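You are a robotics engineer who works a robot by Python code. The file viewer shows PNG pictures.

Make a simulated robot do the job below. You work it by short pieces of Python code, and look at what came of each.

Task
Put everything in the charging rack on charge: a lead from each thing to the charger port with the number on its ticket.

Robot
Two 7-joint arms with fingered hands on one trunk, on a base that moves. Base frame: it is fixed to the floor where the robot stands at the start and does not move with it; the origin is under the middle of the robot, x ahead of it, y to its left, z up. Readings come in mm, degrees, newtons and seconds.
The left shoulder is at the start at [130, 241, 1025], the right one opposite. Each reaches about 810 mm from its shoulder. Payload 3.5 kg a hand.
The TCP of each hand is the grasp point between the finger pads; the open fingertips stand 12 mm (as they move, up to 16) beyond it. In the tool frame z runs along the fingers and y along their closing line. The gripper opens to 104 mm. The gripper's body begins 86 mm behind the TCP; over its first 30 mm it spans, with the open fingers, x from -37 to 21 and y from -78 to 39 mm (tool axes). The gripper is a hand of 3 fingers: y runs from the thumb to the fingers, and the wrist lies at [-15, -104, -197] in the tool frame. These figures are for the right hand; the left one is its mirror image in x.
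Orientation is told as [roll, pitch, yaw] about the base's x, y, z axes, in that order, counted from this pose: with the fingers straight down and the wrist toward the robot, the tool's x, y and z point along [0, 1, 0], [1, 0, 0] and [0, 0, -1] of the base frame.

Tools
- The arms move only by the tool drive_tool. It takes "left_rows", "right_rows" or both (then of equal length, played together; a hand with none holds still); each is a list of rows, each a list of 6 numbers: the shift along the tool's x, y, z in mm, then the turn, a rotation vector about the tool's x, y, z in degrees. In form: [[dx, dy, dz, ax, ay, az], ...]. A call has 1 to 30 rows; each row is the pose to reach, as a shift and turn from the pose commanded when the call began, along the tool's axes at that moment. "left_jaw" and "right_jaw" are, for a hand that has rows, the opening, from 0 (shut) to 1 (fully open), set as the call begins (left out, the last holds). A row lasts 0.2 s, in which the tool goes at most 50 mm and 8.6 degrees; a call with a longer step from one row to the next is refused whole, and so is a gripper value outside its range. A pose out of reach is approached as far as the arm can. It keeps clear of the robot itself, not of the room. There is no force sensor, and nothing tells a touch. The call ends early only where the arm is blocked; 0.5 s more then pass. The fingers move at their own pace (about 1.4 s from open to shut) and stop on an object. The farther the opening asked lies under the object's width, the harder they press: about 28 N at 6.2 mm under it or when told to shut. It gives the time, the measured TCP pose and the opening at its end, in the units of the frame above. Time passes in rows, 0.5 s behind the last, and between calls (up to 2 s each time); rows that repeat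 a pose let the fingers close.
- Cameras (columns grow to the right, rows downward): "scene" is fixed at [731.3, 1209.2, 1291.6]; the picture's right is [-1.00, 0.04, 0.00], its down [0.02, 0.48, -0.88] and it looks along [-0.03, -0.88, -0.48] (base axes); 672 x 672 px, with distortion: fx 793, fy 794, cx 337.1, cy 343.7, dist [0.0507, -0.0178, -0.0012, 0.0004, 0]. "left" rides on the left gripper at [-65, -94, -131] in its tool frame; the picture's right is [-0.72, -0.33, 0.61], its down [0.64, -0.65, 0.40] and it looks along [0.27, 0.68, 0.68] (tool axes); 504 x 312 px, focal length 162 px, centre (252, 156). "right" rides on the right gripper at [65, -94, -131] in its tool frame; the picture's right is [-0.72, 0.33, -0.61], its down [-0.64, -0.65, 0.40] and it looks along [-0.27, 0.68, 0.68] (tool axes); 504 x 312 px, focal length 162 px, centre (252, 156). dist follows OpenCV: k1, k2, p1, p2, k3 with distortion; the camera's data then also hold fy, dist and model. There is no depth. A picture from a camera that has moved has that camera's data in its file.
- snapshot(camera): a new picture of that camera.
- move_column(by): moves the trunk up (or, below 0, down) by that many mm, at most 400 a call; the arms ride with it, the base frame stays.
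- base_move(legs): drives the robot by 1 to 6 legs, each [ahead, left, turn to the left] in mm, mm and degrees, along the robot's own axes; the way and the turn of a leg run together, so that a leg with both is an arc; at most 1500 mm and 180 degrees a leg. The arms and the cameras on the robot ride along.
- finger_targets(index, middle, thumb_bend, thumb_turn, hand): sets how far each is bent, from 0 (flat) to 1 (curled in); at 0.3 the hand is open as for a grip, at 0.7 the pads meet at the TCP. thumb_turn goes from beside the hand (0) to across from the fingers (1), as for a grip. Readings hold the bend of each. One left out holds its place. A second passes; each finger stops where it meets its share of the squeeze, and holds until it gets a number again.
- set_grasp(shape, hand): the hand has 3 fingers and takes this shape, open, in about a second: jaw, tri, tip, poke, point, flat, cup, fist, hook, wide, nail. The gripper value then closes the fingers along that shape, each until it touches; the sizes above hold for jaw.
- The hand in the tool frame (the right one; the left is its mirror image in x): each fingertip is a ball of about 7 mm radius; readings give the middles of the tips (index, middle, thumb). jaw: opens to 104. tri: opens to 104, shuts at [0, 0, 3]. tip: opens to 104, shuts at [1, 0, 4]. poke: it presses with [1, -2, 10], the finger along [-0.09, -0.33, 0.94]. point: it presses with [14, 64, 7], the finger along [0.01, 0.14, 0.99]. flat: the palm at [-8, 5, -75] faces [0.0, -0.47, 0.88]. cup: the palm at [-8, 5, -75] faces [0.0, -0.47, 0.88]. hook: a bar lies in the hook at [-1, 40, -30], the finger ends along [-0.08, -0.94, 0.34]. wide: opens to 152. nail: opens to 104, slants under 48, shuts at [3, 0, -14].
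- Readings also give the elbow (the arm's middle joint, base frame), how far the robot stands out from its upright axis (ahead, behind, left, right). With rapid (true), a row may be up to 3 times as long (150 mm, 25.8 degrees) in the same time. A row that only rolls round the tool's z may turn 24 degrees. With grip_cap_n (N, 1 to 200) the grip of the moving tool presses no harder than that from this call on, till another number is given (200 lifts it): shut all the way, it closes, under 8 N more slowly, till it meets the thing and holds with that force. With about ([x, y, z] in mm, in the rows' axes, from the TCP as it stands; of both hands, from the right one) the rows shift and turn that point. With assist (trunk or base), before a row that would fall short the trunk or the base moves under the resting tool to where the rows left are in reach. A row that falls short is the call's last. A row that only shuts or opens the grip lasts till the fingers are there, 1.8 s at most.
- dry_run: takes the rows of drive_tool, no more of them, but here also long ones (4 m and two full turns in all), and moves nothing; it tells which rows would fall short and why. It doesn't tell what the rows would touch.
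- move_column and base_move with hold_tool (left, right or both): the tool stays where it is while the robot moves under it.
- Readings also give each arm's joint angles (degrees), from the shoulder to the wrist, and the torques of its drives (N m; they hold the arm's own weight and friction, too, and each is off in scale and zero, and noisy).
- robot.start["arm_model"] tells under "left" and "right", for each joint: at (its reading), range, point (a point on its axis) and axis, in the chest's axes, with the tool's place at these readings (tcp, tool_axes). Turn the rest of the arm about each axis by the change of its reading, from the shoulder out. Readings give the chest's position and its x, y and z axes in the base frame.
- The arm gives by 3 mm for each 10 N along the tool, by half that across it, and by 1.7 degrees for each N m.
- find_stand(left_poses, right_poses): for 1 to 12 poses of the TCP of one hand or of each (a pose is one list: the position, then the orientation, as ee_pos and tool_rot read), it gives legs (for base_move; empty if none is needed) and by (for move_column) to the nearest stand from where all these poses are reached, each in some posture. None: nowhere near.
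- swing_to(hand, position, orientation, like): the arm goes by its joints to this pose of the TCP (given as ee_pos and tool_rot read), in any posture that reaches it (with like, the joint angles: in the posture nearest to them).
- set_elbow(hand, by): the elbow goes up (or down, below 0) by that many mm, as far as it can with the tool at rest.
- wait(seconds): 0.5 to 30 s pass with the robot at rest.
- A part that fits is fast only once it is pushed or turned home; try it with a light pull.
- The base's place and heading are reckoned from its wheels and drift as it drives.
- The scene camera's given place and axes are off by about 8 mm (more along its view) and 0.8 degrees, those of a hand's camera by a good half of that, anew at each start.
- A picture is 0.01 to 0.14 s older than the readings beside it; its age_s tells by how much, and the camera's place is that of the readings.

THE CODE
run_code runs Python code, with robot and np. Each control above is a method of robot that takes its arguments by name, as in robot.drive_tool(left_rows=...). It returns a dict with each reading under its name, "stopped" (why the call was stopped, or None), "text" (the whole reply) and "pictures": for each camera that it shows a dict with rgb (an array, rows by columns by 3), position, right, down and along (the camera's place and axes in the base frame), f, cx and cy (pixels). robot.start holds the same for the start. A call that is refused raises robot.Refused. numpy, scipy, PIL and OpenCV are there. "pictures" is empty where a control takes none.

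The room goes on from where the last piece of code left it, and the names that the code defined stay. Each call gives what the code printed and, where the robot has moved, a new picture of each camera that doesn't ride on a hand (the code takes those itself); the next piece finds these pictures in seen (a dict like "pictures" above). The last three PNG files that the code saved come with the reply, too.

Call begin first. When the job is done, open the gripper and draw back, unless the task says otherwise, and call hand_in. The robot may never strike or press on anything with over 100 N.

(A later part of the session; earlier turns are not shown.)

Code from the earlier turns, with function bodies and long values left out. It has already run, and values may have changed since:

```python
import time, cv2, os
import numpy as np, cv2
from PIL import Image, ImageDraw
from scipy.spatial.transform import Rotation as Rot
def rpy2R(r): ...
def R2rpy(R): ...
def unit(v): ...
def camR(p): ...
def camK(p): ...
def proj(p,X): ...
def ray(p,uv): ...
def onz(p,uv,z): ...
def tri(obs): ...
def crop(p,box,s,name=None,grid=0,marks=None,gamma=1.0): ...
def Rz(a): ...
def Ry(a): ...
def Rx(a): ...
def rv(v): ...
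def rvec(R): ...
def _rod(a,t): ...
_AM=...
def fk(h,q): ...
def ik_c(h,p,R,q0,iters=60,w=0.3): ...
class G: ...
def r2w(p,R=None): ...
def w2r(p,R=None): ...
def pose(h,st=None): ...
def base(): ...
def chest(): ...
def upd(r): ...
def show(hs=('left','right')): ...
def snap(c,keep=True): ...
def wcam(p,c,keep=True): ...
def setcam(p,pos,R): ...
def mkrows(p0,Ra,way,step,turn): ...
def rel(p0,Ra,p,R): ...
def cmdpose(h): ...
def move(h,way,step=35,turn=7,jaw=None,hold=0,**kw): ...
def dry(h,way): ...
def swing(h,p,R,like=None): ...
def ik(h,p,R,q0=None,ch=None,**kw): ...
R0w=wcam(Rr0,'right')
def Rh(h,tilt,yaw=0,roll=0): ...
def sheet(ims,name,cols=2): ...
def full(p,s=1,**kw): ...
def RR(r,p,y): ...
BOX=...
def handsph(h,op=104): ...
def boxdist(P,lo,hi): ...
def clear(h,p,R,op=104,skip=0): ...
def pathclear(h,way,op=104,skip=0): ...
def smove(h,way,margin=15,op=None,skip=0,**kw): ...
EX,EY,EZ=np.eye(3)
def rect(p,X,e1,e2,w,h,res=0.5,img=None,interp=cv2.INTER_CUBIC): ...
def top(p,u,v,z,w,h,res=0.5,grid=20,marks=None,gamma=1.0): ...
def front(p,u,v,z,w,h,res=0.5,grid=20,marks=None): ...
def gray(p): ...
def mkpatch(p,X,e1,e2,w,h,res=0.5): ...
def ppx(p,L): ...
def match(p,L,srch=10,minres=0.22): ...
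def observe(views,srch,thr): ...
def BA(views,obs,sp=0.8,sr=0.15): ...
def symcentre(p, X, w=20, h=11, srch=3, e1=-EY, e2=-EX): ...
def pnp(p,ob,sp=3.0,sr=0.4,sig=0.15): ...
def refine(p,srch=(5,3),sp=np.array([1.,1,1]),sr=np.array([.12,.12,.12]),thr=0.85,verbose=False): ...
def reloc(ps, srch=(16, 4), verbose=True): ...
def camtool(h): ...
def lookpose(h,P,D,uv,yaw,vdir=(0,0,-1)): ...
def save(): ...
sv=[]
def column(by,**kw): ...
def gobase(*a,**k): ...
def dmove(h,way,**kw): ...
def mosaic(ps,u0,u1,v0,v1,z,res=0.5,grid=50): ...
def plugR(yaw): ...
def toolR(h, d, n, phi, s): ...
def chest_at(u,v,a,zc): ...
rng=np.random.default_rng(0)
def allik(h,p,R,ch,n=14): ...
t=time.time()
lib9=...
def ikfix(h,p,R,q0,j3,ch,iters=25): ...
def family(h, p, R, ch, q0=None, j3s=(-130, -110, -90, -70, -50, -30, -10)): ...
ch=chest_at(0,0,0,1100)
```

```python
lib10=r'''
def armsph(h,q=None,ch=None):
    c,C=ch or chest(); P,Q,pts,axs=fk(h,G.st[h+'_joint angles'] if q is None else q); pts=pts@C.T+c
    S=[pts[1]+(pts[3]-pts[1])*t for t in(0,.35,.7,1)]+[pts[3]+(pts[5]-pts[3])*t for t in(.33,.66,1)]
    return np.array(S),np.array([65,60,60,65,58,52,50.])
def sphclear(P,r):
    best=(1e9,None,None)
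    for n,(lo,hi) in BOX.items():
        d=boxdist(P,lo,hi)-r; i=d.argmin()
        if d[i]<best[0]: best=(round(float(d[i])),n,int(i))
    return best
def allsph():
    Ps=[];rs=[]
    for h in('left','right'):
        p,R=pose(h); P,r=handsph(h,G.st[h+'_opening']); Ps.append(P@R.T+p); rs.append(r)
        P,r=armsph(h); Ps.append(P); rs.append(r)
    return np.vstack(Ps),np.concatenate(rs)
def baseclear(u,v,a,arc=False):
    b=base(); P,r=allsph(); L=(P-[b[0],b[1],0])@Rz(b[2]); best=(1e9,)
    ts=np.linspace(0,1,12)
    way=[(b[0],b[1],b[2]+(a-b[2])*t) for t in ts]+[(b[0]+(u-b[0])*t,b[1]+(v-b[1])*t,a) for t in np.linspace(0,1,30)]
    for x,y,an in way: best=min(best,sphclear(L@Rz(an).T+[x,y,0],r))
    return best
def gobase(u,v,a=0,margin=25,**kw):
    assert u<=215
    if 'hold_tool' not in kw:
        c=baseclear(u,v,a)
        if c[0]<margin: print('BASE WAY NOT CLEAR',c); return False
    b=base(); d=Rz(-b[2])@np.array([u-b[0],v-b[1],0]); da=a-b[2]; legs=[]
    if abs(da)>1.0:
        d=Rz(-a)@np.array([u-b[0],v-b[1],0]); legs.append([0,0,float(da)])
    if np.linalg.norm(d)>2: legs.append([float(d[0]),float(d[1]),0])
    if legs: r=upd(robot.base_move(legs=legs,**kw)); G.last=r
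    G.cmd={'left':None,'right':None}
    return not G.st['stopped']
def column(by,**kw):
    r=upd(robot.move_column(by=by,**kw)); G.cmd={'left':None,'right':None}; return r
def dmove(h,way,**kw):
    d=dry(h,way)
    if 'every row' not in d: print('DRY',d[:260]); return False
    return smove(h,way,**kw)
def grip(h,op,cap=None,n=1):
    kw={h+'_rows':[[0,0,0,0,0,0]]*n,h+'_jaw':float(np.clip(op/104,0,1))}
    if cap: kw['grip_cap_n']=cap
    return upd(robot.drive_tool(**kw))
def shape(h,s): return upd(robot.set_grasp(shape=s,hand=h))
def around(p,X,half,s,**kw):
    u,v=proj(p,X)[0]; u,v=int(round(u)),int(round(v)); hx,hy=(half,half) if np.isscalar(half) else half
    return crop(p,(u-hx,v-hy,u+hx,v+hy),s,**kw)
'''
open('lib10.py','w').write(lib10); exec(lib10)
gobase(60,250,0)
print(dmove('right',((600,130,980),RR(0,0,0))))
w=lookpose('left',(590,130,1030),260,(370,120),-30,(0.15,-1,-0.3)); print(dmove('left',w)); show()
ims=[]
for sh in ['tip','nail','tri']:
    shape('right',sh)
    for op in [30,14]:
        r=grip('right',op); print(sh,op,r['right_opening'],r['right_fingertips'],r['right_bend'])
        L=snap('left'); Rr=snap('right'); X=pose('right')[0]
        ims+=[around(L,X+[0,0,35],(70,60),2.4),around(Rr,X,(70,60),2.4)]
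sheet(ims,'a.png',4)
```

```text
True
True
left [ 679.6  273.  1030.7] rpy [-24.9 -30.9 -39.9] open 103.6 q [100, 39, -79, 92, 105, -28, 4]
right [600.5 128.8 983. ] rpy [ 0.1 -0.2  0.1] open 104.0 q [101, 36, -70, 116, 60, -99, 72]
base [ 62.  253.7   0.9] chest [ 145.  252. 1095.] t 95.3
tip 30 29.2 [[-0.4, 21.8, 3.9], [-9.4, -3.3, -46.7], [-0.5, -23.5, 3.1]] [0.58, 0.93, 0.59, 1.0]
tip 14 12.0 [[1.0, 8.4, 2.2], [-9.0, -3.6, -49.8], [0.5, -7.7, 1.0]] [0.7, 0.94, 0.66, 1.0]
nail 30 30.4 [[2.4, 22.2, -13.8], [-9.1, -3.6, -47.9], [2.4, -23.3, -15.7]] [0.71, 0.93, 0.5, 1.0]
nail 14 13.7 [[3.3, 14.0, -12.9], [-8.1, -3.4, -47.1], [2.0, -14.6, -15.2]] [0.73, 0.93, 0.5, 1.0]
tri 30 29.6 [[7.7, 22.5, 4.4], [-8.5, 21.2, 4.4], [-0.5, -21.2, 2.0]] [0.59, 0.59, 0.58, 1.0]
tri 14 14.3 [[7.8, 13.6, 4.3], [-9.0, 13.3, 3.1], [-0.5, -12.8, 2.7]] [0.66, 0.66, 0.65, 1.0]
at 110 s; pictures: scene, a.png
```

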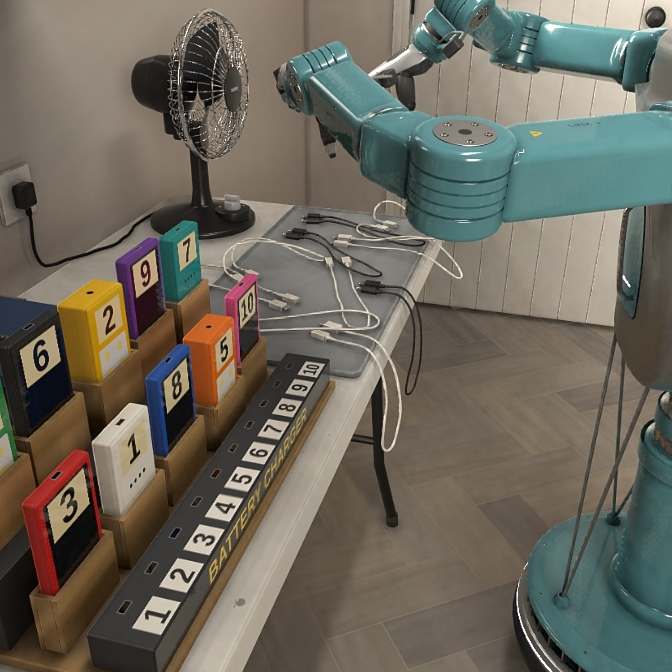

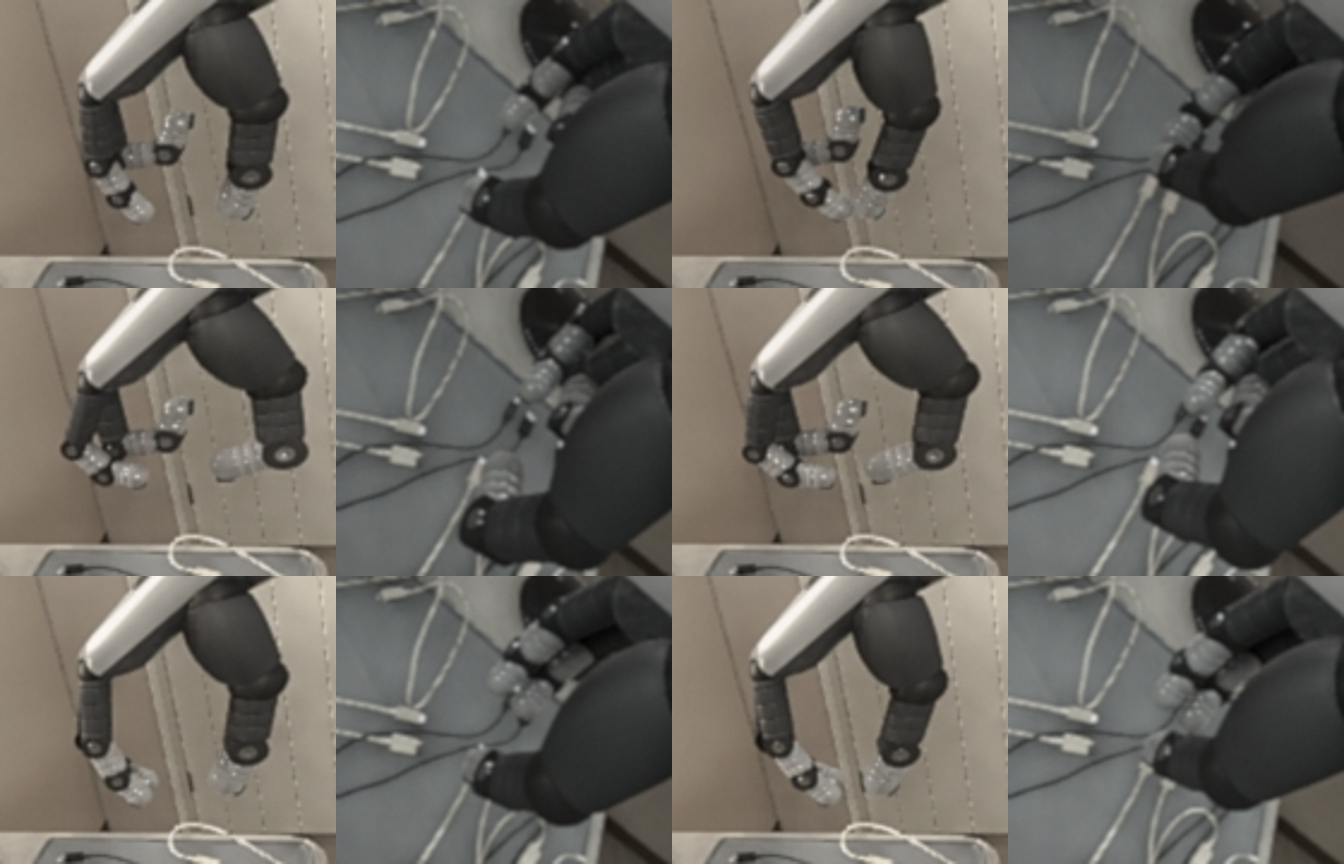

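```python
shape('right','tip')
for op in [40,30,24,20,16]:
    r=grip('right',op,n=3); print(op,r['right_opening'],r['right_fingertips'],r['right_bend'])
dmove('right',((580,-120,1050),RR(0,0,-10)))
shape('left','tip'); grip('left',20)
gobase(150,200,0)
dmove('left',((640,400,1050),RR(0,0,-10)))
L=snap('left'); reloc([L]); print(G.W)
P=np.array([715,297,748.]); cu=[]
for D,uv,yaw,vd in [(175,(420,60),-40,(0,0,-1)),(150,(420,60),-20,(0.7,0,-0.7)),(160,(420,60),-30,(0.3,-0.7,-0.7))]:
    w=lookpose('left',P,D,uv,yaw,vd); print(w[0].round(0),R2rpy(w[1]).round(0),clear('left',*w,20))
    if dmove('left',w,hold=2,margin=20): cu.append(snap('left'))
sheet([around(p,P,(60,50),4) for p in cu],'a.png',3)
```

```text
40 39.9 [[0.6, 26.9, 3.4], [-8.9, -4.2, -47.0], [0.1, -28.2, 3.2]] [0.54, 0.93, 0.54, 1.0]
30 32.2 [[1.4, 21.6, 3.9], [-8.9, -4.2, -47.0], [-0.4, -22.4, 1.6]] [0.59, 0.93, 0.57, 1.0]
24 22.5 [[0.8, 19.1, 3.9], [-8.9, -4.2, -47.0], [-0.9, -19.9, 2.9]] [0.6, 0.93, 0.61, 1.0]
20 19.7 [[0.8, 16.4, 4.0], [-9.3, -3.4, -47.4], [-0.2, -17.7, 3.1]] [0.62, 0.93, 0.62, 1.0]
16 12.6 [[-0.1, 13.4, 3.6], [-9.4, -4.7, -47.2], [0.0, -15.0, 3.2]] [0.63, 0.93, 0.65, 1.0]
left dx [ 3.1  -2.35  0.09  0.02 -0.02 -0.14] lm 3 / 3 med 0.05
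[17.399464339178184, array([ 1.19, -1.25,  0.  ])]
[834. 381. 819.] [ 39.  28. -30.] (56, 'table', 0)
[719. 433. 817.] [ 36. -17.   4.] (57, 'table', 1)
[815. 416. 755.] [  9. -10. -30.] (-4, 'table', 1)
NOT CLEAR (-3, 'table', 1)
at 131 s; pictures: scene, a.png
```

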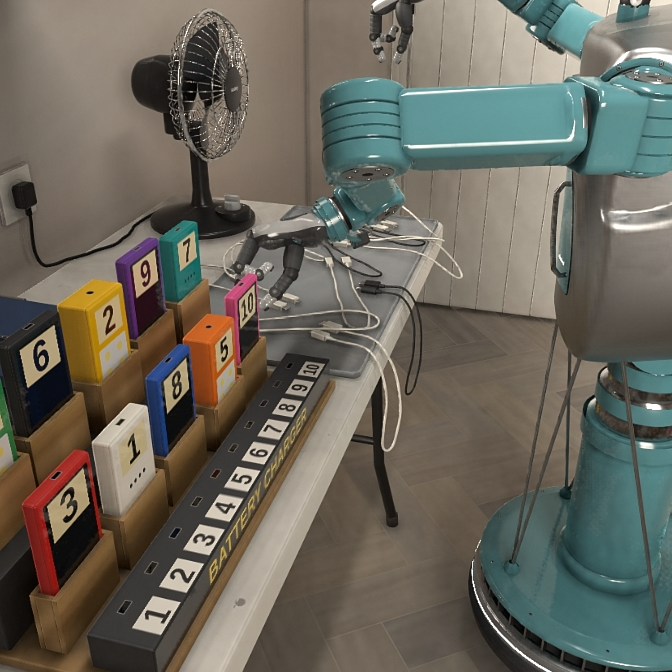

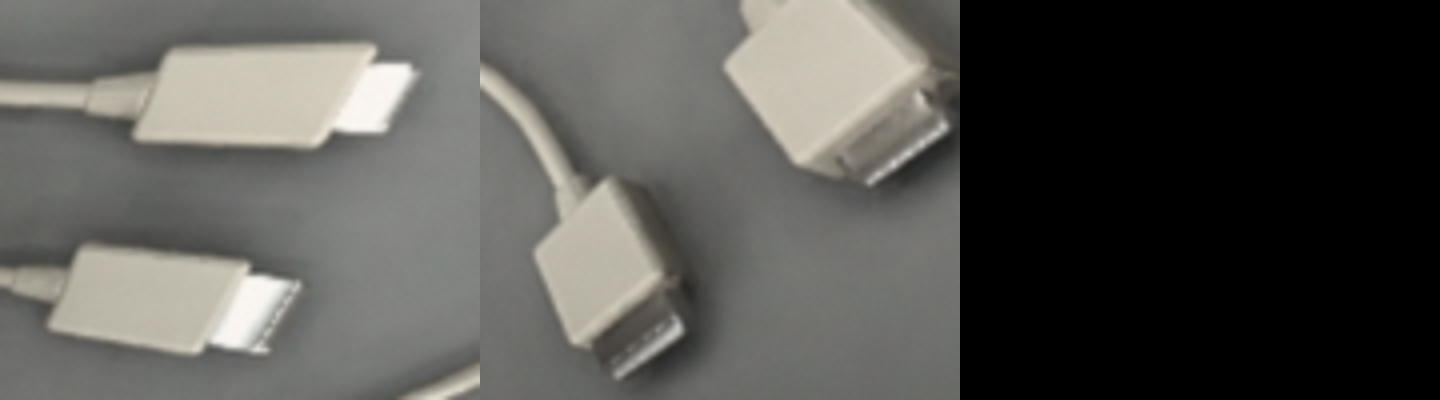

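```python
lib11=r'''
DIM={'A':dict(Lh=28,Wh=16,Th=8.5,Ls=10,Ws=12,Ts=4.5,Lr=10,Rr=3),'C':dict(Lh=27,Wh=12.5,Th=7.5,Ls=7,Ws=8.4,Ts=2.6,Lr=10,Rr=3),'B':dict(Lh=28,Wh=11,Th=11,Ls=9,Ws=5.5,Ts=5.5,Lr=10,Rr=3)}
def prism(x0,x1,ring0,ring1=None):
    ring1=ring0 if ring1 is None else ring1; n=len(ring0)
    A=np.c_[np.full(n,x0),ring0]; B=np.c_[np.full(n,x1),ring1]; F=[]
    for i in range(n):
        j=(i+1)%n; q=np.array([A[i],A[j],B[j],B[i]]); m=(ring0[i]+ring0[j]); nn=np.cross(q[1]-q[0],q[3]-q[0]); nn=unit(nn)*np.sign(nn[1:]@m); F.append((q,nn))
    F.append((A,np.array([-1.,0,0]))); F.append((B,np.array([1.,0,0])))
    return F
def rring(w,t): return np.array([[w,t],[-w,t],[-w,-t],[w,-t]])/2.
def cring(r,n=14): a=np.arange(n)*2*np.pi/n; return np.c_[np.cos(a),np.sin(a)]*r*1.01
def plugparts(k,D=None):
    D=D or DIM[k]
    rel_=(prism(-D['Lh']-D['Lr'],-D['Lh'],cring(D['Rr']*0.78,10),cring(D['Rr'],10)),True)
    if k=='B': return [rel_,(prism(-D['Lh'],0,cring(D['Wh']/2)),True),(prism(0,D['Ls'],cring(D['Ws']/2)),True)]
    return [rel_,(prism(-D['Lh'],0,rring(D['Wh'],D['Th'])),False),(prism(0,D['Ls'],rring(D['Ws'],D['Ts'])),False)]
SS=6
def _poly(uv,box,val,img):
    x0,y0,x1,y1=box; pts=np.round(((uv-[x0,y0]+0.5)*SS-0.5)*16).astype(np.int32); cv2.fillConvexPoly(img,pts,val,cv2.LINE_8,4)
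def _cover(uv,X,Y):
    # soft coverage of a convex polygon on the fine grid
    a=uv; b=np.roll(uv,-1,0); e=b-a; ar=np.sum(a[:,0]*b[:,1]-a[:,1]*b[:,0]); L=np.linalg.norm(e,axis=1)+1e-9
    n=np.c_[-e[:,1],e[:,0]]/L[:,None]*np.sign(ar); c=np.ones(X.shape,np.float32)
    for i in range(len(a)):
        if L[i]>1e-3: c*=np.clip(((X-np.float32(a[i,0]))*np.float32(n[i,0])+(Y-np.float32(a[i,1]))*np.float32(n[i,1]))*np.float32(2)+np.float32(0.5),0,1)
    return c
def render(p,parts,t,R,box,sig):
    x0,y0,x1,y1=box; X,Y=np.meshgrid(np.arange(2*(x1-x0),dtype=np.float32)/2-0.25+x0,np.arange(2*(y1-y0),dtype=np.float32)/2-0.25+y0)
    c=R.T@(p['position']-t); out=[]; free=np.ones(X.shape,np.float32)
    L0=parts[1][0][-2][0][0,0]
    order=[2,1,0] if c[0]>0 else ([0,1,2] if c[0]<L0 else [1,2,0])
    lay={}
    for k in order:
        F,rnd=parts[k]; V=np.vstack([f for f,n in F[-2:]]); uvV=proj(p,V@R.T+t)
        hull=uvV[cv2.convexHull(uvV.astype(np.float32),returnPoints=False).ravel()]
        cov=_cover(hull,X,Y)*free; ims=[cov]
        if rnd:
            a,b=proj(p,np.array([[V[0,0],0,0],[V[-1,0],0,0]])@R.T+t); e=unit(b-a+1e-6); s=(X-a[0])*-e[1]+(Y-a[1])*e[0]
            s=s/np.abs((uvV-a)@[-e[1],e[0]]).max(); ims+=[cov*s,cov*s*s]
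            f,n=F[-1] if c[0]>V[-1,0] else F[-2]
            ims.append(_cover(proj(p,f@R.T+t),X,Y)*free*float(n@(c-f[0])>0))
        else:
            for i0,i1 in((1,3),(4,5)):
                f,n=F[i0] if F[i0][1]@(c-F[i0][0][0])>0 else F[i1]
                ims.append(_cover(proj(p,f@R.T+t),X,Y)*free if n@(c-f[0])>0 else cov*0)
        lay[k]=ims; free=free-cov
    ims=[i for k in range(3) for i in lay[k]]
    B=np.stack([cv2.GaussianBlur(cv2.resize(i.astype(np.float32),(x1-x0,y1-y0),interpolation=cv2.INTER_AREA),(0,0),sig) for i in ims],-1)
    sil=cv2.resize(1-free,(x1-x0,y1-y0),interpolation=cv2.INTER_AREA)
    return B,sil
SIG={'left':0.65,'right':0.95,'scene':0.45}
def capsmask(p,caps,box):
    x0,y0,x1,y1=box; m=np.zeros((y1-y0,x1-x0),np.uint8)
    for a,b,r in caps:
        for t in np.linspace(0,1,8):
            P=a+(b-a)*t; z=(P-p['position'])@p['along']
            if z<15: continue
            d=unit(P-p['position']); e1=unit(np.cross(d,p['down'])); e2=np.cross(d,e1); an=np.arange(16)*np.pi/8
            uv=proj(p,P+r*(np.cos(an)[:,None]*e1+np.sin(an)[:,None]*e2))-[x0,y0]
            cv2.fillConvexPoly(m,np.round(uv*16).astype(np.int32),1,cv2.LINE_8,4)
    return m>0
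class View:
    def __init__(s,p,k,t,R,pad=3.0,caps=None,T=None,xmin=None,wt=1.0):
        s.p=p; s.T=T or (np.zeros(3),np.eye(3)); s.wt=wt; D=DIM[k]; t,R=s.tf(t,R)
        xm=-D['Lh']-D['Lr']*0.7 if xmin is None else xmin
        V=np.array([[x,y*(w/2+pad),z*(h/2+pad)] for x,w,h in((xm,D['Wh'],D['Th']),(0,D['Wh'],D['Th']),(D['Ls']+pad,D['Ws'],D['Ts'])) for y in(-1,1) for z in(-1,1)])
        uv=proj(p,V@R.T+t); H,Wd=p['rgb'].shape[:2]
        s.box=(max(0,int(uv[:,0].min())-4),max(0,int(uv[:,1].min())-4),min(Wd,int(uv[:,0].max())+6),min(H,int(uv[:,1].max())+6))
        x0,y0,x1,y1=s.box; s.ok=x1-x0>8 and y1-y0>8
        if not s.ok: return
        m=np.zeros((y1-y0,x1-x0),np.uint8); cv2.fillConvexPoly(m,cv2.convexHull(np.round(uv-[x0,y0]).astype(np.int32)),1); m=m>0
        if caps: m&=~capsmask(p,caps,s.box)
        s.m=m; s.ok=m.sum()>40; s.I=(p['rgb'][y0:y1,x0:x1].astype(np.float32)/255)[m]
        X,Y=np.meshgrid(np.linspace(-1,1,x1-x0),np.linspace(-1,1,y1-y0)); s.bg=np.stack([X*0+1,X,Y,X*Y,X*X,Y*Y],-1)[m]; s.w=np.ones(m.sum())
    def tf(s,t,R): return s.T[0]+s.T[1]@t,s.T[1]@R
    def res(s,parts,t,R,extra=0.0,shadow=False,rew=False):
        t,R=s.tf(t,R); sg=np.hypot(SIG[s.p['cam']],extra); B,sil=render(s.p,parts,t,R,s.box,sg); out=1-cv2.GaussianBlur(sil,(0,0),sg)
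        A=[B[s.m],s.bg*out[s.m][:,None]]
        if shadow: A.append((cv2.GaussianBlur(sil,(0,0),3.5)*out)[s.m][:,None])
        A=np.hstack(A); I=s.I
        if extra>0:
            x0,y0,x1,y1=s.box; I=cv2.GaussianBlur(s.p['rgb'][y0:y1,x0:x1].astype(np.float32)/255,(0,0),extra)[s.m]
        Aw=A*s.w[:,None]; c=np.linalg.solve(Aw.T@Aw+0.02*np.eye(A.shape[1]),Aw.T@(I*s.w[:,None])); r=A@c-I
        if rew:
            e=np.linalg.norm(r,axis=1); s.w=1/np.sqrt(1+(e/max(0.05,2*np.median(e)))**2); s.fit=A@c; s.rms=float(np.sqrt((e**2).mean()))
        return (r*s.w[:,None]).ravel()*s.wt
def gn(f,x,steps,iters,rew=None):
    lam=1e-3
    for it in range(iters):
        if rew: rew(x)
        r=f(x); J=np.stack([(f(x+np.eye(len(x))[i]*steps[i])-f(x-np.eye(len(x))[i]*steps[i]))/2 for i in range(len(x))],1)
        H=J.T@J; g=J.T@r; ok=False
        for k in range(6):
            d=-np.linalg.solve(H+lam*np.diag(np.diag(H))+1e-9*np.eye(len(x)),g); d*=min(1,10/np.abs(d).max()); r2=f(x+d*steps)
            if r2@r2<r@r: x=x+d*steps; lam/=3; ok=True; break
            lam*=8
        if not ok or np.abs(d).max()<0.08: break
    return x,H
def overlay(p,k,t,R,s=6,half=None,D=None,gamma=1.0):
    parts=plugparts(k,D); V=np.vstack([f for F,_ in parts for f,n in F]); uv=proj(p,V@R.T+t); c=(uv.min(0)+uv.max(0))/2
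    hf=half or int(np.ptp(uv,axis=0).max()/2+6); x0,y0=int(c[0])-hf,int(c[1])-hf; s=s if half else 320/(2*hf)
    im=crop(p,(x0,y0,x0+2*hf,y0+2*hf),s,gamma=gamma); d=ImageDraw.Draw(im); cc=R.T@(p['position']-t)
    for j,(F,rnd) in enumerate(parts[1:]):
        col=[(255,0,0),(0,255,0)][j]; polys=[proj(p,f@R.T+t) for f,n in(F[-2:] if rnd else F) if n@(cc-f[0])>0]
        if rnd:
            u=proj(p,np.vstack([f for f,n in F[-2:]])@R.T+t); polys.append(u[cv2.convexHull(u.astype(np.float32),returnPoints=False).ravel()])
        for u in polys:
            u=(u-[x0,y0]+0.5)*s; d.line([tuple(a) for a in np.vstack([u,u[:1]])],fill=col)
    return im
'''
open('lib11.py','w').write(lib11); exec(lib11)
for p in sv+cu: refine(p,sp=np.array([2.,2,1]),sr=np.array([.12,.12,.2]))
# hand picked corners of the top face in the two close-ups (crop px -> image px)
def c2i(p,P,half,s,xy): 
    u,v=proj(p,P)[0]; return (int(round(u))-half[0]+xy[0]/s-0.5,int(round(v))-half[1]+xy[1]/s-0.5)
sheet([top(p,718,297,z,80,70,0.18,10) for p in [cu[0],cu[1],sv[2]] for z in [750]],'a.png',3)
```

```text
at 131 s; pictures: a.png
```

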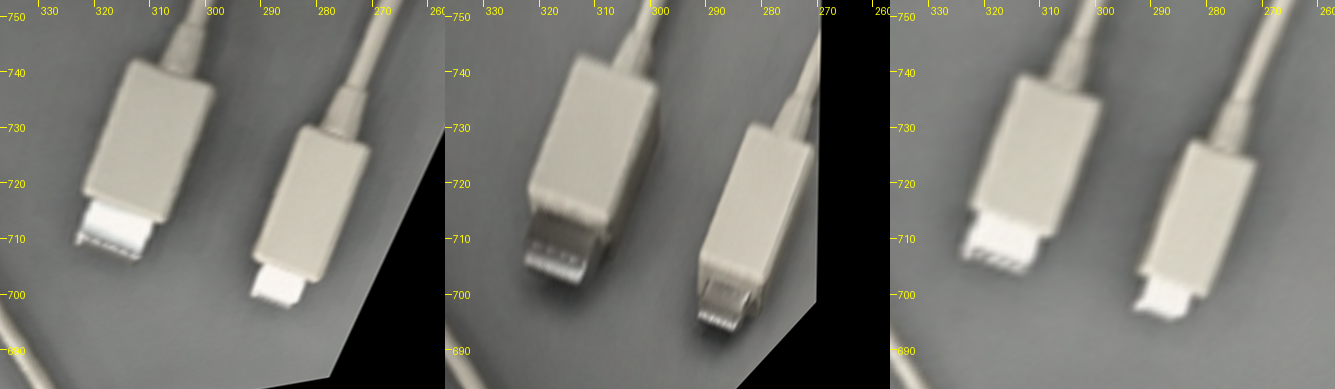

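```python
def fitdims(k,ps,t0,yaw,keys=('Lh','Wh','Th','Ls','Ws','Ts')):
    R0_=Rz(yaw); t0=np.array(t0,float); D0=dict(DIM[k])
    Vs=[View(p,k,t0,R0_,pad=4) for p in ps]
    def un(x):
        D=dict(D0); 
        for i,kk in enumerate(keys): D[kk]=D0[kk]+x[6+i]
        return t0+x[:3],R0_@rv(x[3:6]),D
    nk=len(keys)
    def f(x,extra,rew=False):
        t,R,D=un(x); parts=plugparts(k,D)
        return np.concatenate([V.res(parts,t+(x[6+nk+3*(i-1):9+nk+3*(i-1)] if i else 0),R,extra,True,rew) for i,V in enumerate(Vs)]+[x[3:5]*0.1,x[6+nk:]*0.1,x[6:6+nk]*0.02])
    x=np.zeros(6+nk+3*(len(ps)-1)); st=np.r_[[.15]*3,[.5]*3,[.15]*(len(x)-6)]
    for extra in [1.5,0]:
        x,H=gn(lambda x:f(x,extra),x,st,10,lambda x:f(x,extra,True))
    t,R,D=un(x); print(k,t,rvec(R),{a:round(float(b),2) for a,b in D.items()},x[6+nk:],[round(V.rms,3) for V in Vs])
    return [overlay(p,k,t+(x[6+nk+3*(i-1):9+nk+3*(i-1)] if i else 0),R,D=D) for i,p in enumerate(ps)]
DIM['A'].update(Lh=26,Th=9,Ls=8); DIM['C'].update(Lh=26,Wh=13,Th=9,Ls=6.5)
t=time.time()
ims=fitdims('A',cu,(715.5,315,746),161)+fitdims('C',cu,(704,285.5,746),159); sheet(ims,'a.png',4); print(time.time()-t)
```

```text
A [715.66 315.19 747.21] [ -3.61   2.64 158.48] {'Lh': 26.09, 'Wh': 16.01, 'Th': 3.94, 'Ls': 7.84, 'Ws': 11.25, 'Ts': 2.81, 'Lr': 10.0, 'Rr': 3.0} [-1.25  0.16  1.09] [0.079, 0.069]
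C [704.91 285.19 745.07] [ -4.37   0.29 159.05] {'Lh': 25.23, 'Wh': 12.49, 'Th': 9.56, 'Ls': 6.95, 'Ws': 8.6, 'Ts': 3.91, 'Lr': 10.0, 'Rr': 3.0} [-1.85  0.53  1.07] [0.057, 0.091]
21.50073003768921
at 131 s; pictures: a.png
```

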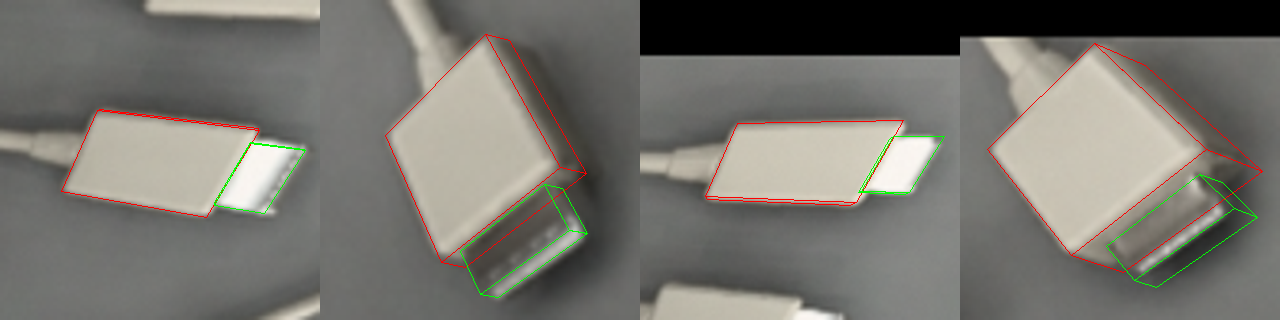

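```python
S=snap('scene'); show()
def onv(p,uv,v):
    d=ray(p,uv); o=p['position']; return o+d*(v-o[1])/d[1]
for n,uv in [('handle top',(553,187)),('handle low',(552,265)),('torso low front',(556,335)),('torso bottom',(575,358)),('chest front',(580,130)),('rod top',(552,350)),('rod foot',(510,560)),('base front',(465,590))]:
    print(n,onv(S,uv,base()[1]).round(0))
for n,uv in [('fan front',(249,85)),('fan top',(212,9)),('fan bottom',(207,160)),('fan base front',(256,218))]:
    print(n,onv(S,uv,-15).round(0))
print(r2w(0*EX), [onz(S,uv,0).round(0) for uv in [(392,524)]])
ps=[p for p in G.pics if p['cam']=='left' and 0<proj(p,(950,-15,1050))[0][0]<504 and 0<proj(p,(950,-15,1050))[0][1]<312 and (np.array([950,-15,1050])-p['position'])@p['along']>0]
print([p['id'] for p in ps])
sheet([front(G.pics[0],930,-15,1000,500,560,1.3,50)]+[front(p,930,-15,1000,500,560,1.3,50) for p in G.pics if p['cam']=='right' and p['st']['time']>56 and p['st']['time']<57]+[front(R0w,930,-15,1000,500,560,1.3,50)],'a.png',3)
```

```text
left [718.6 431.4 818.4] rpy [ 35.7 -17.2   3.4] open 19.7 q [107, 28, -123, 113, 28, -101, 92]
right [ 672.  -177.2 1052.7] rpy [ -0.1  -0.2 -10.2] open 12.6 q [104, 72, -58, 113, 74, -96, 46]
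base [153.5 193.8   0.1] chest [ 236.  196. 1096.] t 130.5
handle top [332. 194. 939.]
handle low [317. 194. 818.]
torso low front [295. 194. 699.]
torso bottom [260. 194. 662.]
chest front [ 307.  194. 1024.]
rod top [297. 194. 671.]
rod foot [314. 194. 211.]
base front [392. 194. 110.]
fan front [ 891.  -15. 1014.]
fan top [ 953.  -15. 1137.]
fan bottom [985. -15. 869.]
fan base front [889. -15. 762.]
[ 1.19 -1.25  0.  ] [array([596., -76.,   0.])]
[42, 44, 46, 48, 50, 52]
at 131 s; pictures: a.png
```

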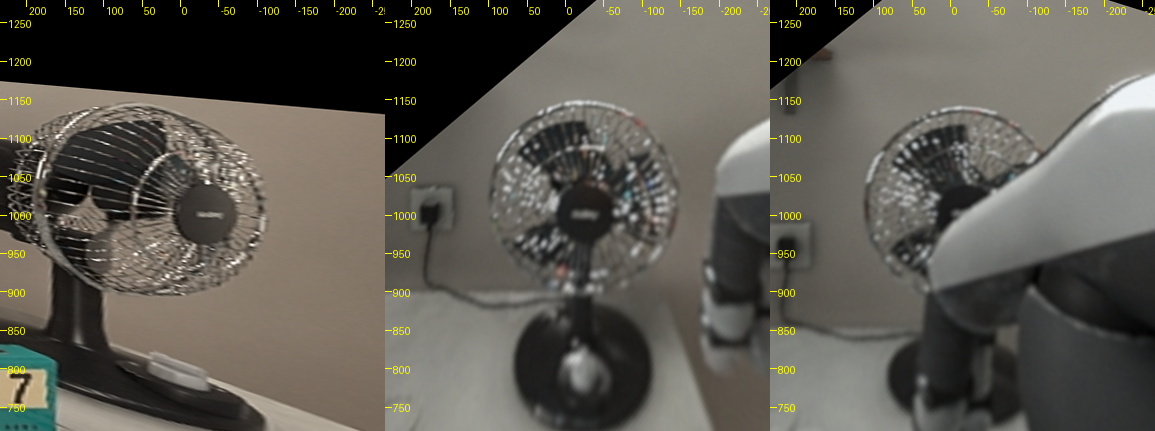

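```python
lib12=r'''
BOX['fan']=((890,-165,740),(1130,115,1155)); BOX['table']=((533,-165,690),(1135,1060,741)); BOX['charger']=((574,525,740),(637,1003,790))
BOX['front']=((657,530,740),(695,995,903)); BOX['back']=((722,525,740),(790,995,977)); BOX['cash']=((810,515,740),(1050,800,850))
def fkb(h,Q):
    m=_AM[h]; N=len(Q); R=np.tile(np.eye(3),(N,1,1)); t=np.zeros((N,3)); pts=[];axs=[]
    for i in range(7):
        pts.append(R@m['pt'][i]+t); axs.append(R@m['ax'][i]); a=m['ax'][i]; K=np.array([[0,-a[2],a[1]],[a[2],0,-a[0]],[-a[1],a[0],0]])
        th=np.radians(Q[:,i]-m['at'][i])[:,None,None]; Ri=np.eye(3)+np.sin(th)*K+(1-np.cos(th))*(K@K)
        t=np.einsum('nij,nj->ni',R,m['pt'][i]-Ri@m['pt'][i])+t; R=R@Ri
    return R@m['tcp']+t,R@m['R'],np.stack(pts,1),np.stack(axs,1)
def ikb(h,P,R,j3,iters=22):
    N=len(P); Q=np.tile([0,30,0,100,40,-80,60.],(N,1)); Q[:,2]=j3; Q[:,0]=20-0.8*Q[:,2]; ix=[0,1,3,4,5,6]
    for it in range(iters):
        p,r,pts,axs=fkb(h,Q); e=np.c_[P-p,200*Rot.from_matrix(R@r.transpose(0,2,1)).as_rotvec()]
        J=np.concatenate([np.cross(axs,p[:,None]-pts),200*axs],2)[:,ix].transpose(0,2,1)
        dq=(J.transpose(0,2,1)@np.linalg.solve(J@J.transpose(0,2,1)+16*np.eye(6),e[...,None]))[...,0]
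        dq*=np.minimum(1,0.5/np.abs(dq).max(1,keepdims=True).clip(1e-9)); Q[:,ix]+=np.degrees(dq); Q[:,3]=np.maximum(Q[:,3],22)
    f=Q[:,5]>0; Q[f,4]+=180; Q[f,5]*=-1; Q[f,6]+=180; Q[:,4]=(Q[:,4]+180)%360-180; Q[:,6]=(Q[:,6]+150)%360-150
    lo,hi=_AM[h]['rng'].T; M=np.minimum(Q-lo,hi-Q); M[:,3]=np.minimum(Q[:,3]-25,(hi[3]-Q[:,3])*1.5); M[:,5]=np.minimum(M[:,5],-Q[:,5]+5)
    m=M.min(1); el=pts[:,3]
    m=np.minimum(m,(np.maximum(np.abs(el[:,1])-200,el[:,0]-190))/2)
    m[np.linalg.norm(e,axis=1)>2]=-99
    return Q,m,pts
J3=np.array([-115,-95,-75,-55,-35.])
def standscore(B,poses,zc):
    N=len(B); du=np.interp(zc,[905,1030,1131,1231],[165,110,72,41]); pit=np.interp(zc,[905,1030,1131,1231],[28,17.95,11.3,6.2])
    A=Rot.from_euler('z',B[:,2:3],degrees=True).as_matrix(); c=np.c_[B[:,:2],np.full(N,zc)]+A[:,:,0]*du; C=A@Ry(pit); sc=np.full(N,99.); det=[]
    for h,p,R in poses:
        P=np.einsum('nji,nj->ni',C,np.array(p,float)-c); Rr=C.transpose(0,2,1)@R
        Q,m,pts=ikb(h,np.repeat(P,5,0),np.repeat(Rr,5,0),np.tile(J3,N))
        el=np.einsum('nij,nj->ni',np.repeat(C,5,0),pts[:,3])+np.repeat(c,5,0)
        for lo,hi in BOX.values(): m=np.minimum(m,(boxdist(el,lo,hi)-90)/2)
        m=m.reshape(N,5); det.append(m); sc=np.minimum(sc,np.sort(np.minimum(m,35),1)[:,-3:].mean(1))
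    return sc,det
def stand(poses,zc=None,us=(70,120,170,220,265),yaws=(-30,-15,0,15,30),dv=50,near=None,wn=0.008,verbose=True):
    zc=zc or chest()[0][2]; v0=np.mean([p[1] for h,p,R in poses])
    B=np.array([(u,v,a) for u in us for v in v0+np.arange(-550,551,dv) for a in yaws if -260<v<1000],float)
    sc,det=standscore(B,poses,zc); b=base() if near is None else np.array(near)
    s2=sc-wn*np.hypot(B[:,0]-b[0],B[:,1]-b[1])-0.08*np.abs(B[:,2]-b[2]); i=s2.argmax()
    if verbose: print('stand',B[i],'score',round(sc[i],1),'best',round(sc.max(),1),[d[i].round(0).astype(int).tolist() for d in det])
    return B[i]
PINCH=np.array([0.5,0,3.0])
def pinchtool(h): return PINCH*[1 if h=='right' else -1,1,1]
def pickpose(h,t,yaw,phi=35,back=14,z=None):
    d=Rz(yaw)@EX; R=toolR(h,d,EZ,phi,1); c=np.array(t,float)-back*d; c[2]=G.zpick if z is None else z
    return c-R@pinchtool(h),R
G.zpick=747.8
def gobase(u,v,a=0,margin=25,**kw):
    assert u<=275
    if 'hold_tool' not in kw:
        c=baseclear(u,v,a)
        if c[0]<margin: print('BASE WAY NOT CLEAR',c); return False
    b=base(); d=Rz(-b[2])@np.array([u-b[0],v-b[1],0]); da=a-b[2]; legs=[]
    if abs(da)>1.0:
        d=Rz(-a)@np.array([u-b[0],v-b[1],0]); legs.append([0,0,float(da)])
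    if np.linalg.norm(d)>2: legs.append([float(d[0]),float(d[1]),0])
    if legs: r=upd(robot.base_move(legs=legs,**kw)); G.last=r
    G.cmd={'left':None,'right':None}
    return not G.st['stopped']
'''
open('lib12.py','w').write(lib12); exec(lib12)
t=time.time()
for zc in [1030,1100,1170]:
  for phi in [25,35]:
    print(zc,phi)
    for h,P,yaw in [('right',(808,396,746),17),('left',(798,426,746),17),('right',(620,190,746),-3),('left',(715,315,746),160)]:
        stand([(h,*pickpose(h,P,yaw,phi))],zc,us=(120,190,265),dv=75,wn=0)
    print(time.time()-t)
```

```text
1030 25
stand [120.  891.4   0. ] score 35.0 best 35.0 [[32, 52, 49, 44, 40]]
stand [ 120.  -128.6  -15. ] score 31.4 best 31.4 [[28, 30, 33, 31, 28]]
stand [120.   690.82   0.  ] score 24.7 best 24.7 [[22, 23, 24, 25, 25]]
stand [190.    59.62 -30.  ] score 21.5 best 21.5 [[22, 22, 21, 21, 20]]
1.1450872421264648
1030 35
stand [120.   816.28   0.  ] score 35.0 best 35.0 [[25, 32, 39, 42, 39]]
stand [ 120.   -128.72    0.  ] score 27.0 best 28.2 [[14, 20, 27, 28, 26]]
stand [120.   690.84 -30.  ] score 22.7 best 22.7 [[11, 23, 24, 21, 21]]
stand [265.   -15.52 -30.  ] score 18.8 best 18.8 [[13, 16, 19, 22, 4]]
2.1089026927948
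1100 25
stand [120.  816.4   0. ] score 35.0 best 35.0 [[32, 42, 48, 44, 41]]
stand [ 120.  -128.6  -15. ] score 33.5 best 33.5 [[23, 27, 31, 35, 35]]
stand [120.   690.82 -30.  ] score 30.2 best 30.2 [[22, 33, 30, 27, 28]]
stand [265.   -15.38 -30.  ] score 29.5 best 29.5 [[31, 30, 28, 26, 21]]
3.0592293739318848
1100 35
stand [120.   816.28   0.  ] score 35.0 best 35.0 [[19, 28, 37, 47, 50]]
stand [ 190.   -128.72   15.  ] score 32.5 best 32.5 [[11, 19, 27, 36, 36]]
stand [120.   690.84 -30.  ] score 34.6 best 34.6 [[10, 22, 35, 34, 36]]
stand [265.   -15.52 -30.  ] score 22.8 best 22.8 [[24, 23, 22, 21, 19]]
4.019601106643677
1170 25
stand [120.  666.4   0. ] score 35.0 best 35.0 [[23, 32, 35, 35, 35]]
stand [ 265.  -128.6   15. ] score 33.8 best 33.8 [[17, 24, 32, 35, 35]]
stand [120.   690.82 -15.  ] score 34.2 best 35.0 [[14, 23, 33, 35, 35]]
stand [265.    59.62 -30.  ] score 31.5 best 31.5 [[24, 29, 34, 31, 28]]
4.996590852737427
1170 35
stand [120.   816.28   0.  ] score 35.0 best 35.0 [[15, 26, 36, 36, 36]]
stand [ 265.   -128.72   15.  ] score 28.3 best 28.3 [[2, 11, 20, 30, 41]]
stand [190.   690.84  30.  ] score 34.0 best 34.0 [[32, 43, 43, 32, 6]]
stand [265.    59.48 -30.  ] score 26.4 best 26.4 [[20, 28, 28, 23, 17]]
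5.965323448181152
at 131 s; pictures: none, as the robot has not moved
```

```python
lib13=r'''
DIM['A'].update(Lh=26,Wh=16,Th=9,Ls=8,Ws=12,Ts=4.5); DIM['C'].update(Lh=26,Wh=13,Th=9,Ls=7,Ws=8.4,Ts=2.8)
G.ztop=750.3
def fingercaps(p,h=None):
    caps=[]
    for hh in([h] if h else['left','right']):
        if p['cam']==hh:
            tc,Rc=G.ct[hh]; R=camR(p)@Rc.T; t=p['position']-R@tc
        else: t,R=p['poses'][hh]
        tips=np.array(p['st'][hh+'_fingertips'],float); sx=1 if hh=='right' else -1
        i,th=tips[0],tips[2]
        for a,b,r in[(i,i+[0,15,-15],8.5),(i+[0,15,-15],i+[0,25,-32],10),(th,th+[0,-11,-19],9),(th+[0,-11,-19],th+[0,-14,-50],12.5),(th+[0,-16,-50],th+[0,-6,-80],19)]:
            caps.append((t+R@a,t+R@b,r))
    return caps
def findflat(p,k,t,yaw,dark=False,srch=12,dy=24,zt=None):
    D=DIM[k]; res=0.5; best=(-9,); zt=zt or (G.ztop if k!='B' else G.ztop-3)
    g=gray(p)**(1/2.2)
    for a in yaw+np.arange(-dy,dy+1,3):
        d=Rz(a)@EX; w=Rz(a)@EY; c=np.array([t[0],t[1],zt])-d*16
        o,m=rect(p,c,d,w,44+2*srch,D['Wh']+8+2*srch,res,g)
        nx,ny=int(round(44/res))|1,int(round((D['Wh']+8)/res))|1
        X,Y=np.meshgrid((np.arange(nx)-nx//2)*res-16,(np.arange(ny)-ny//2)*res)
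        T=((X>-D['Lh'])&(X<0)&(np.abs(Y)<D['Wh']/2))|((X<=-D['Lh'])&(np.abs(Y)<2.5))
        T=T.astype(np.float32)*(-1 if dark else 1); M=~((X>0.5)&(np.abs(Y)<D['Ws']/2+0.7))
        cc=cv2.matchTemplate(o,cv2.GaussianBlur(T,(0,0),1.5),cv2.TM_CCOEFF_NORMED,mask=M.astype(np.float32)); cc[~np.isfinite(cc)]=-1; j,i=np.unravel_index(cc.argmax(),cc.shape)
        if cc.max()>best[0]: best=(float(cc.max()),c+d*(16+(i-(cc.shape[1]-1)/2)*res)+w*(j-(cc.shape[0]-1)/2)*res,a)
    return best
def fitflat(ps,k,t,yaw,dark=False,coarse=True,name=None,srch=12,dy=24):
    D=DIM[k]; sc=0
    if coarse: sc,t,yaw=findflat(ps[0],k,t,yaw,dark,srch,dy)
    t=np.array([t[0],t[1],(G.ztop-D['Th']/2) if k!='B' else G.ztop-9+D['Th']/2]); parts=plugparts(k)
    Vs=[View(p,k,t,Rz(yaw),pad=3.5,caps=fingercaps(p)) for p in ps]; Vs=[V for V in Vs if V.ok]
    f=lambda x,rew=False:np.concatenate([V.res(parts,t+[x[0],x[1],0],Rz(yaw+x[2]),0,True,rew) for V in Vs]+[x*[.02,.02,.01]])
    x,H=gn(f,np.zeros(3),np.array([.2,.2,.7]),8,lambda x:f(x,True))
    t=t+[x[0],x[1],0]; yaw+=x[2]; print('flat',k,t.round(1),round(yaw,1),'ncc',round(sc,2),'dx',x.round(1),[round(V.rms,3) for V in Vs])
    G.ims=[overlay(p,k,t,Rz(yaw),5,32) for p in ps]
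    if name: sheet(G.ims,name,4)
    return t,yaw
def home(h,ahead=500,lat=300,z=1060,yaw=0):
    b=base(); s=1 if h=='left' else -1
    return np.array([b[0],b[1],z])+Rz(b[2])@[ahead,s*lat,0],rpy2R([0,0,b[2]-s*yaw])
'''
open('lib13.py','w').write(lib13); exec(lib13)
dmove('left',[((700,420,900),RR(30,0,0)),((690,400,930),RR(25,15,-10))])
w=lookpose('left',(790,400,748),200,(390,80),-50); print(w[0],clear('left',*w,20)); dmove('left',w,hold=2)
L=snap('left'); refine(L,verbose=True)
tA,yA=fitflat([L],'A',(808,396),17); ims=G.ims
tC,yC=fitflat([L],'C',(798,426),17); sheet(ims+G.ims+[top(L,790,410,750,80,80,0.25,10)],'a.png',3)
for phi in [30]:
    stand([('left',*pickpose('left',tC,yC,phi))],wn=0.02,near=(200,300,0)); stand([('right',*pickpose('right',tA,yA,phi))],wn=0.02,near=(200,300,0))
show()
```

```text
[908.64 462.4  830.1 ] (32, 'cash', 1)
DRY left hand would fall short: row 1 (row 1: the arm is stretched; short by 17.0 mm and 3.0 degrees; the last pose is in reach with the trunk moved by -150.0 mm; with assist the robot looks for a place from which the rows are in reach)
left dx [-0.23  0.57 -1.27 -0.02  0.09 -0.02] lm 3 / 3 med 0.06
flat A [810.7 396.6 745.8] 22.3 ncc 0.96 dx [ 0.9 -0.2 -0.7] [0.05]
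flat C [799.  426.  745.8] 21.3 ncc 0.95 dx [ 0.5 -0.2 -1.7] [0.052]
stand [120.   -79.83   0.  ] score 27.4 best 29.3 [[14, 19, 26, 29, 28]]
stand [ 70.   640.52   0.  ] score 35.0 best 35.0 [[24, 34, 42, 40, 38]]
left [689.3 400.9 930.3] rpy [ 24.7  15.1 -10.5] open 19.7 q [122, 36, -104, 108, 73, -88, 50]
right [ 672.  -177.2 1052.6] rpy [ -0.1  -0.2 -10.2] open 12.6 q [104, 72, -58, 113, 74, -95, 46]
base [153.5 193.8   0.1] chest [ 236.  197. 1096.] t 132.8
at 133 s; pictures: scene, a.png
```

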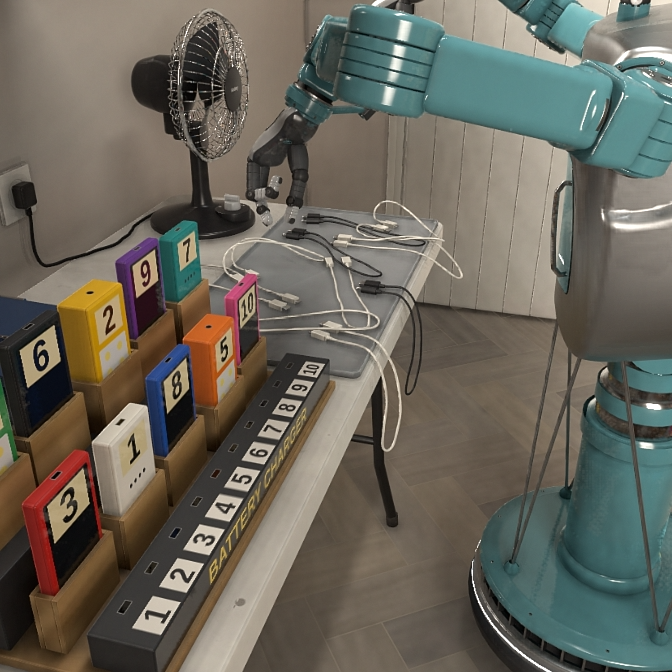

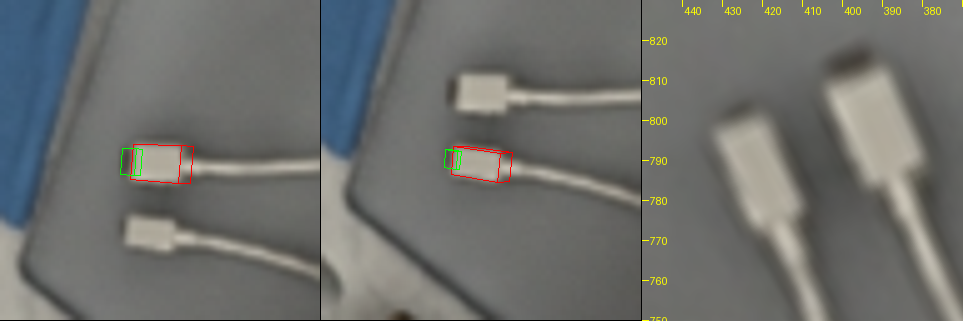

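```python
dmove('left',home('left',500,300,1000))
gobase(130,-70,0)
pp,Rp=pickpose('left',tC,yC,30)
hov=(pp+[0,0,70],Rp)
print(dry('left',[(pp+[-40,-40,160],Rp),hov,(pp,Rp)]), pathclear('left',[(pp+[-40,-40,160],Rp),hov],22))
print(dmove('left',[(pp+[-40,-40,160],Rp),hov],hold=1)); show()
```

```text
every row is in reach (50, 'back', 6)
True
left [786.3 418.2 817.9] rpy [-30.2   0.2 111.3] open 19.7 q [96, 44, -100, 69, 45, -87, 154]
right [ 651.  -440.6 1052.6] rpy [ -0.1  -0.2 -10.2] open 12.6 q [103, 72, -58, 113, 74, -95, 46]
base [135.  -71.2   0.7] chest [ 214.  -69. 1097.] t 141.2
at 141 s; pictures: scene
```

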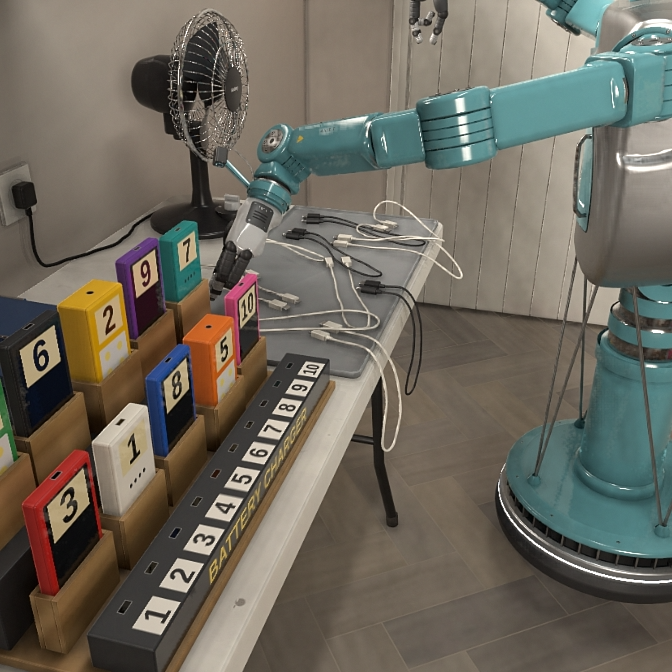

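```python
grip('left',20,n=3)
smove('left',(pp+[0,0,30],Rp),hold=2,margin=10)
L=snap('left'); print(refine(L,verbose=True,sp=np.array([4.,4,1]),sr=np.array([.12,.12,.4])))
tC2,yC2=fitflat([L],'C',tC,yC); sheet([full(L,2)],'a.png',1); sheet(G.ims,'b.png',1); print(G.st['left_fingertips'],pose('left')[0]-cmdpose('left')[0])
```

```text
None
flat C [805.8 426.7 745.8] 32.0 ncc 0.39 dx [-5.  -2.3  7.7] [0.089]
[[0.7, 16.4, 4.1], [9.4, -4.3, -47.2], [-0.3, -17.1, 3.2]] [ 0.75 -2.28  0.05]
at 143 s; pictures: scene, a.png, b.png
```

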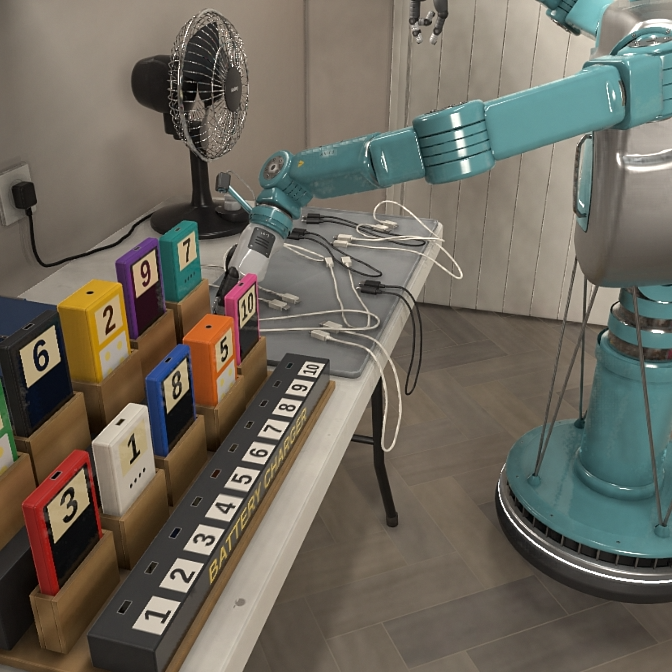

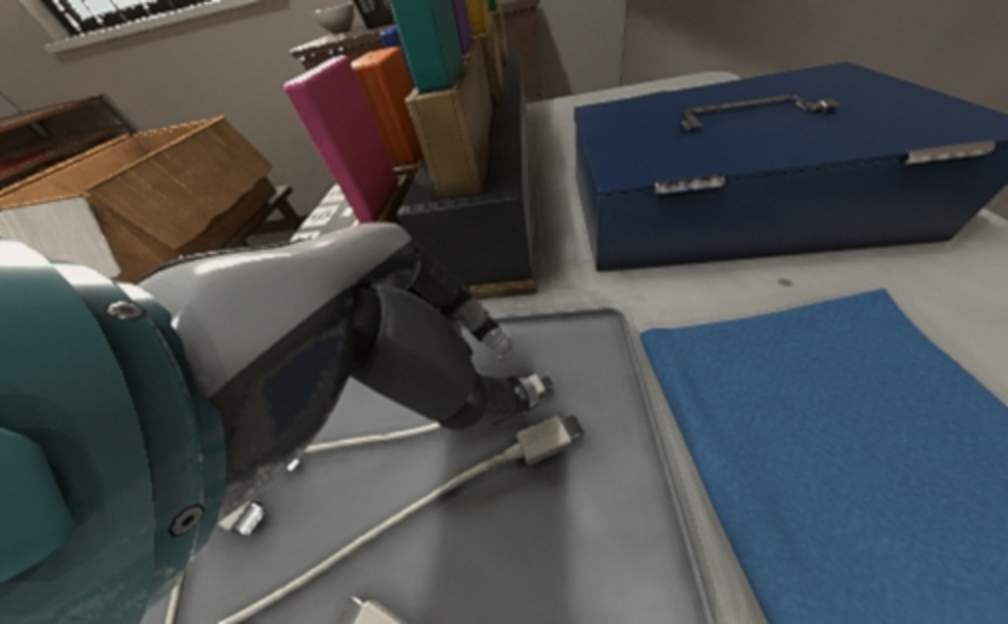

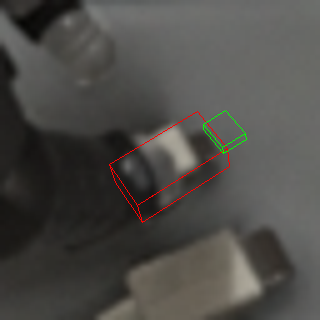

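```python
lib14=r'''
def toolof(p):
    tc,Rc=G.ct[p['cam']]; R=camR(p)@Rc.T; return p['position']-R@tc,R
def sync(p):
    G.cmd[p['cam']]=w2r(*toolof(p))
def wait(s=0.5): return upd(robot.wait(seconds=s))
'''
open('lib14.py','w').write(lib14); exec(lib14)
d=Rz(yC)@EX
smove('left',(pp+[0,0,25]-d*40,Rp),hold=2,margin=8)
L=snap('left'); print(toolof(L)[0]-cmdpose('left')[0],pose('left')[0]-cmdpose('left')[0])
tC2,yC2=fitflat([L],'C',tC,yC); ims=G.ims
tA2,yA2=fitflat([L],'A',tA,yA); sheet(ims+G.ims,'b.png',2)
for i in range(3):
    wait(0.5); L2=snap('left',False); print(toolof(L2)[0]-cmdpose('left')[0],pose('left')[0]-cmdpose('left')[0])
```

```text
[-0.37 -0.66 -0.42] [ 0.73 -2.18  0.55]
flat C [801.4 423.1 745.8] 20.8 ncc 0.91 dx [ 0.5 -1.  -3.5] [0.071]
flat A [812.9 394.  745.8] 21.2 ncc 0.95 dx [ 0.1 -0.2 -1.1] [0.064]
[-0.38 -0.54 -0.6 ] [ 0.79 -2.05  0.45]
[-0.36 -0.53 -0.5 ] [ 0.79 -2.05  0.55]
[-0.32 -0.63 -0.52] [ 0.79 -2.05  0.55]
at 146 s; pictures: scene, b.png
```

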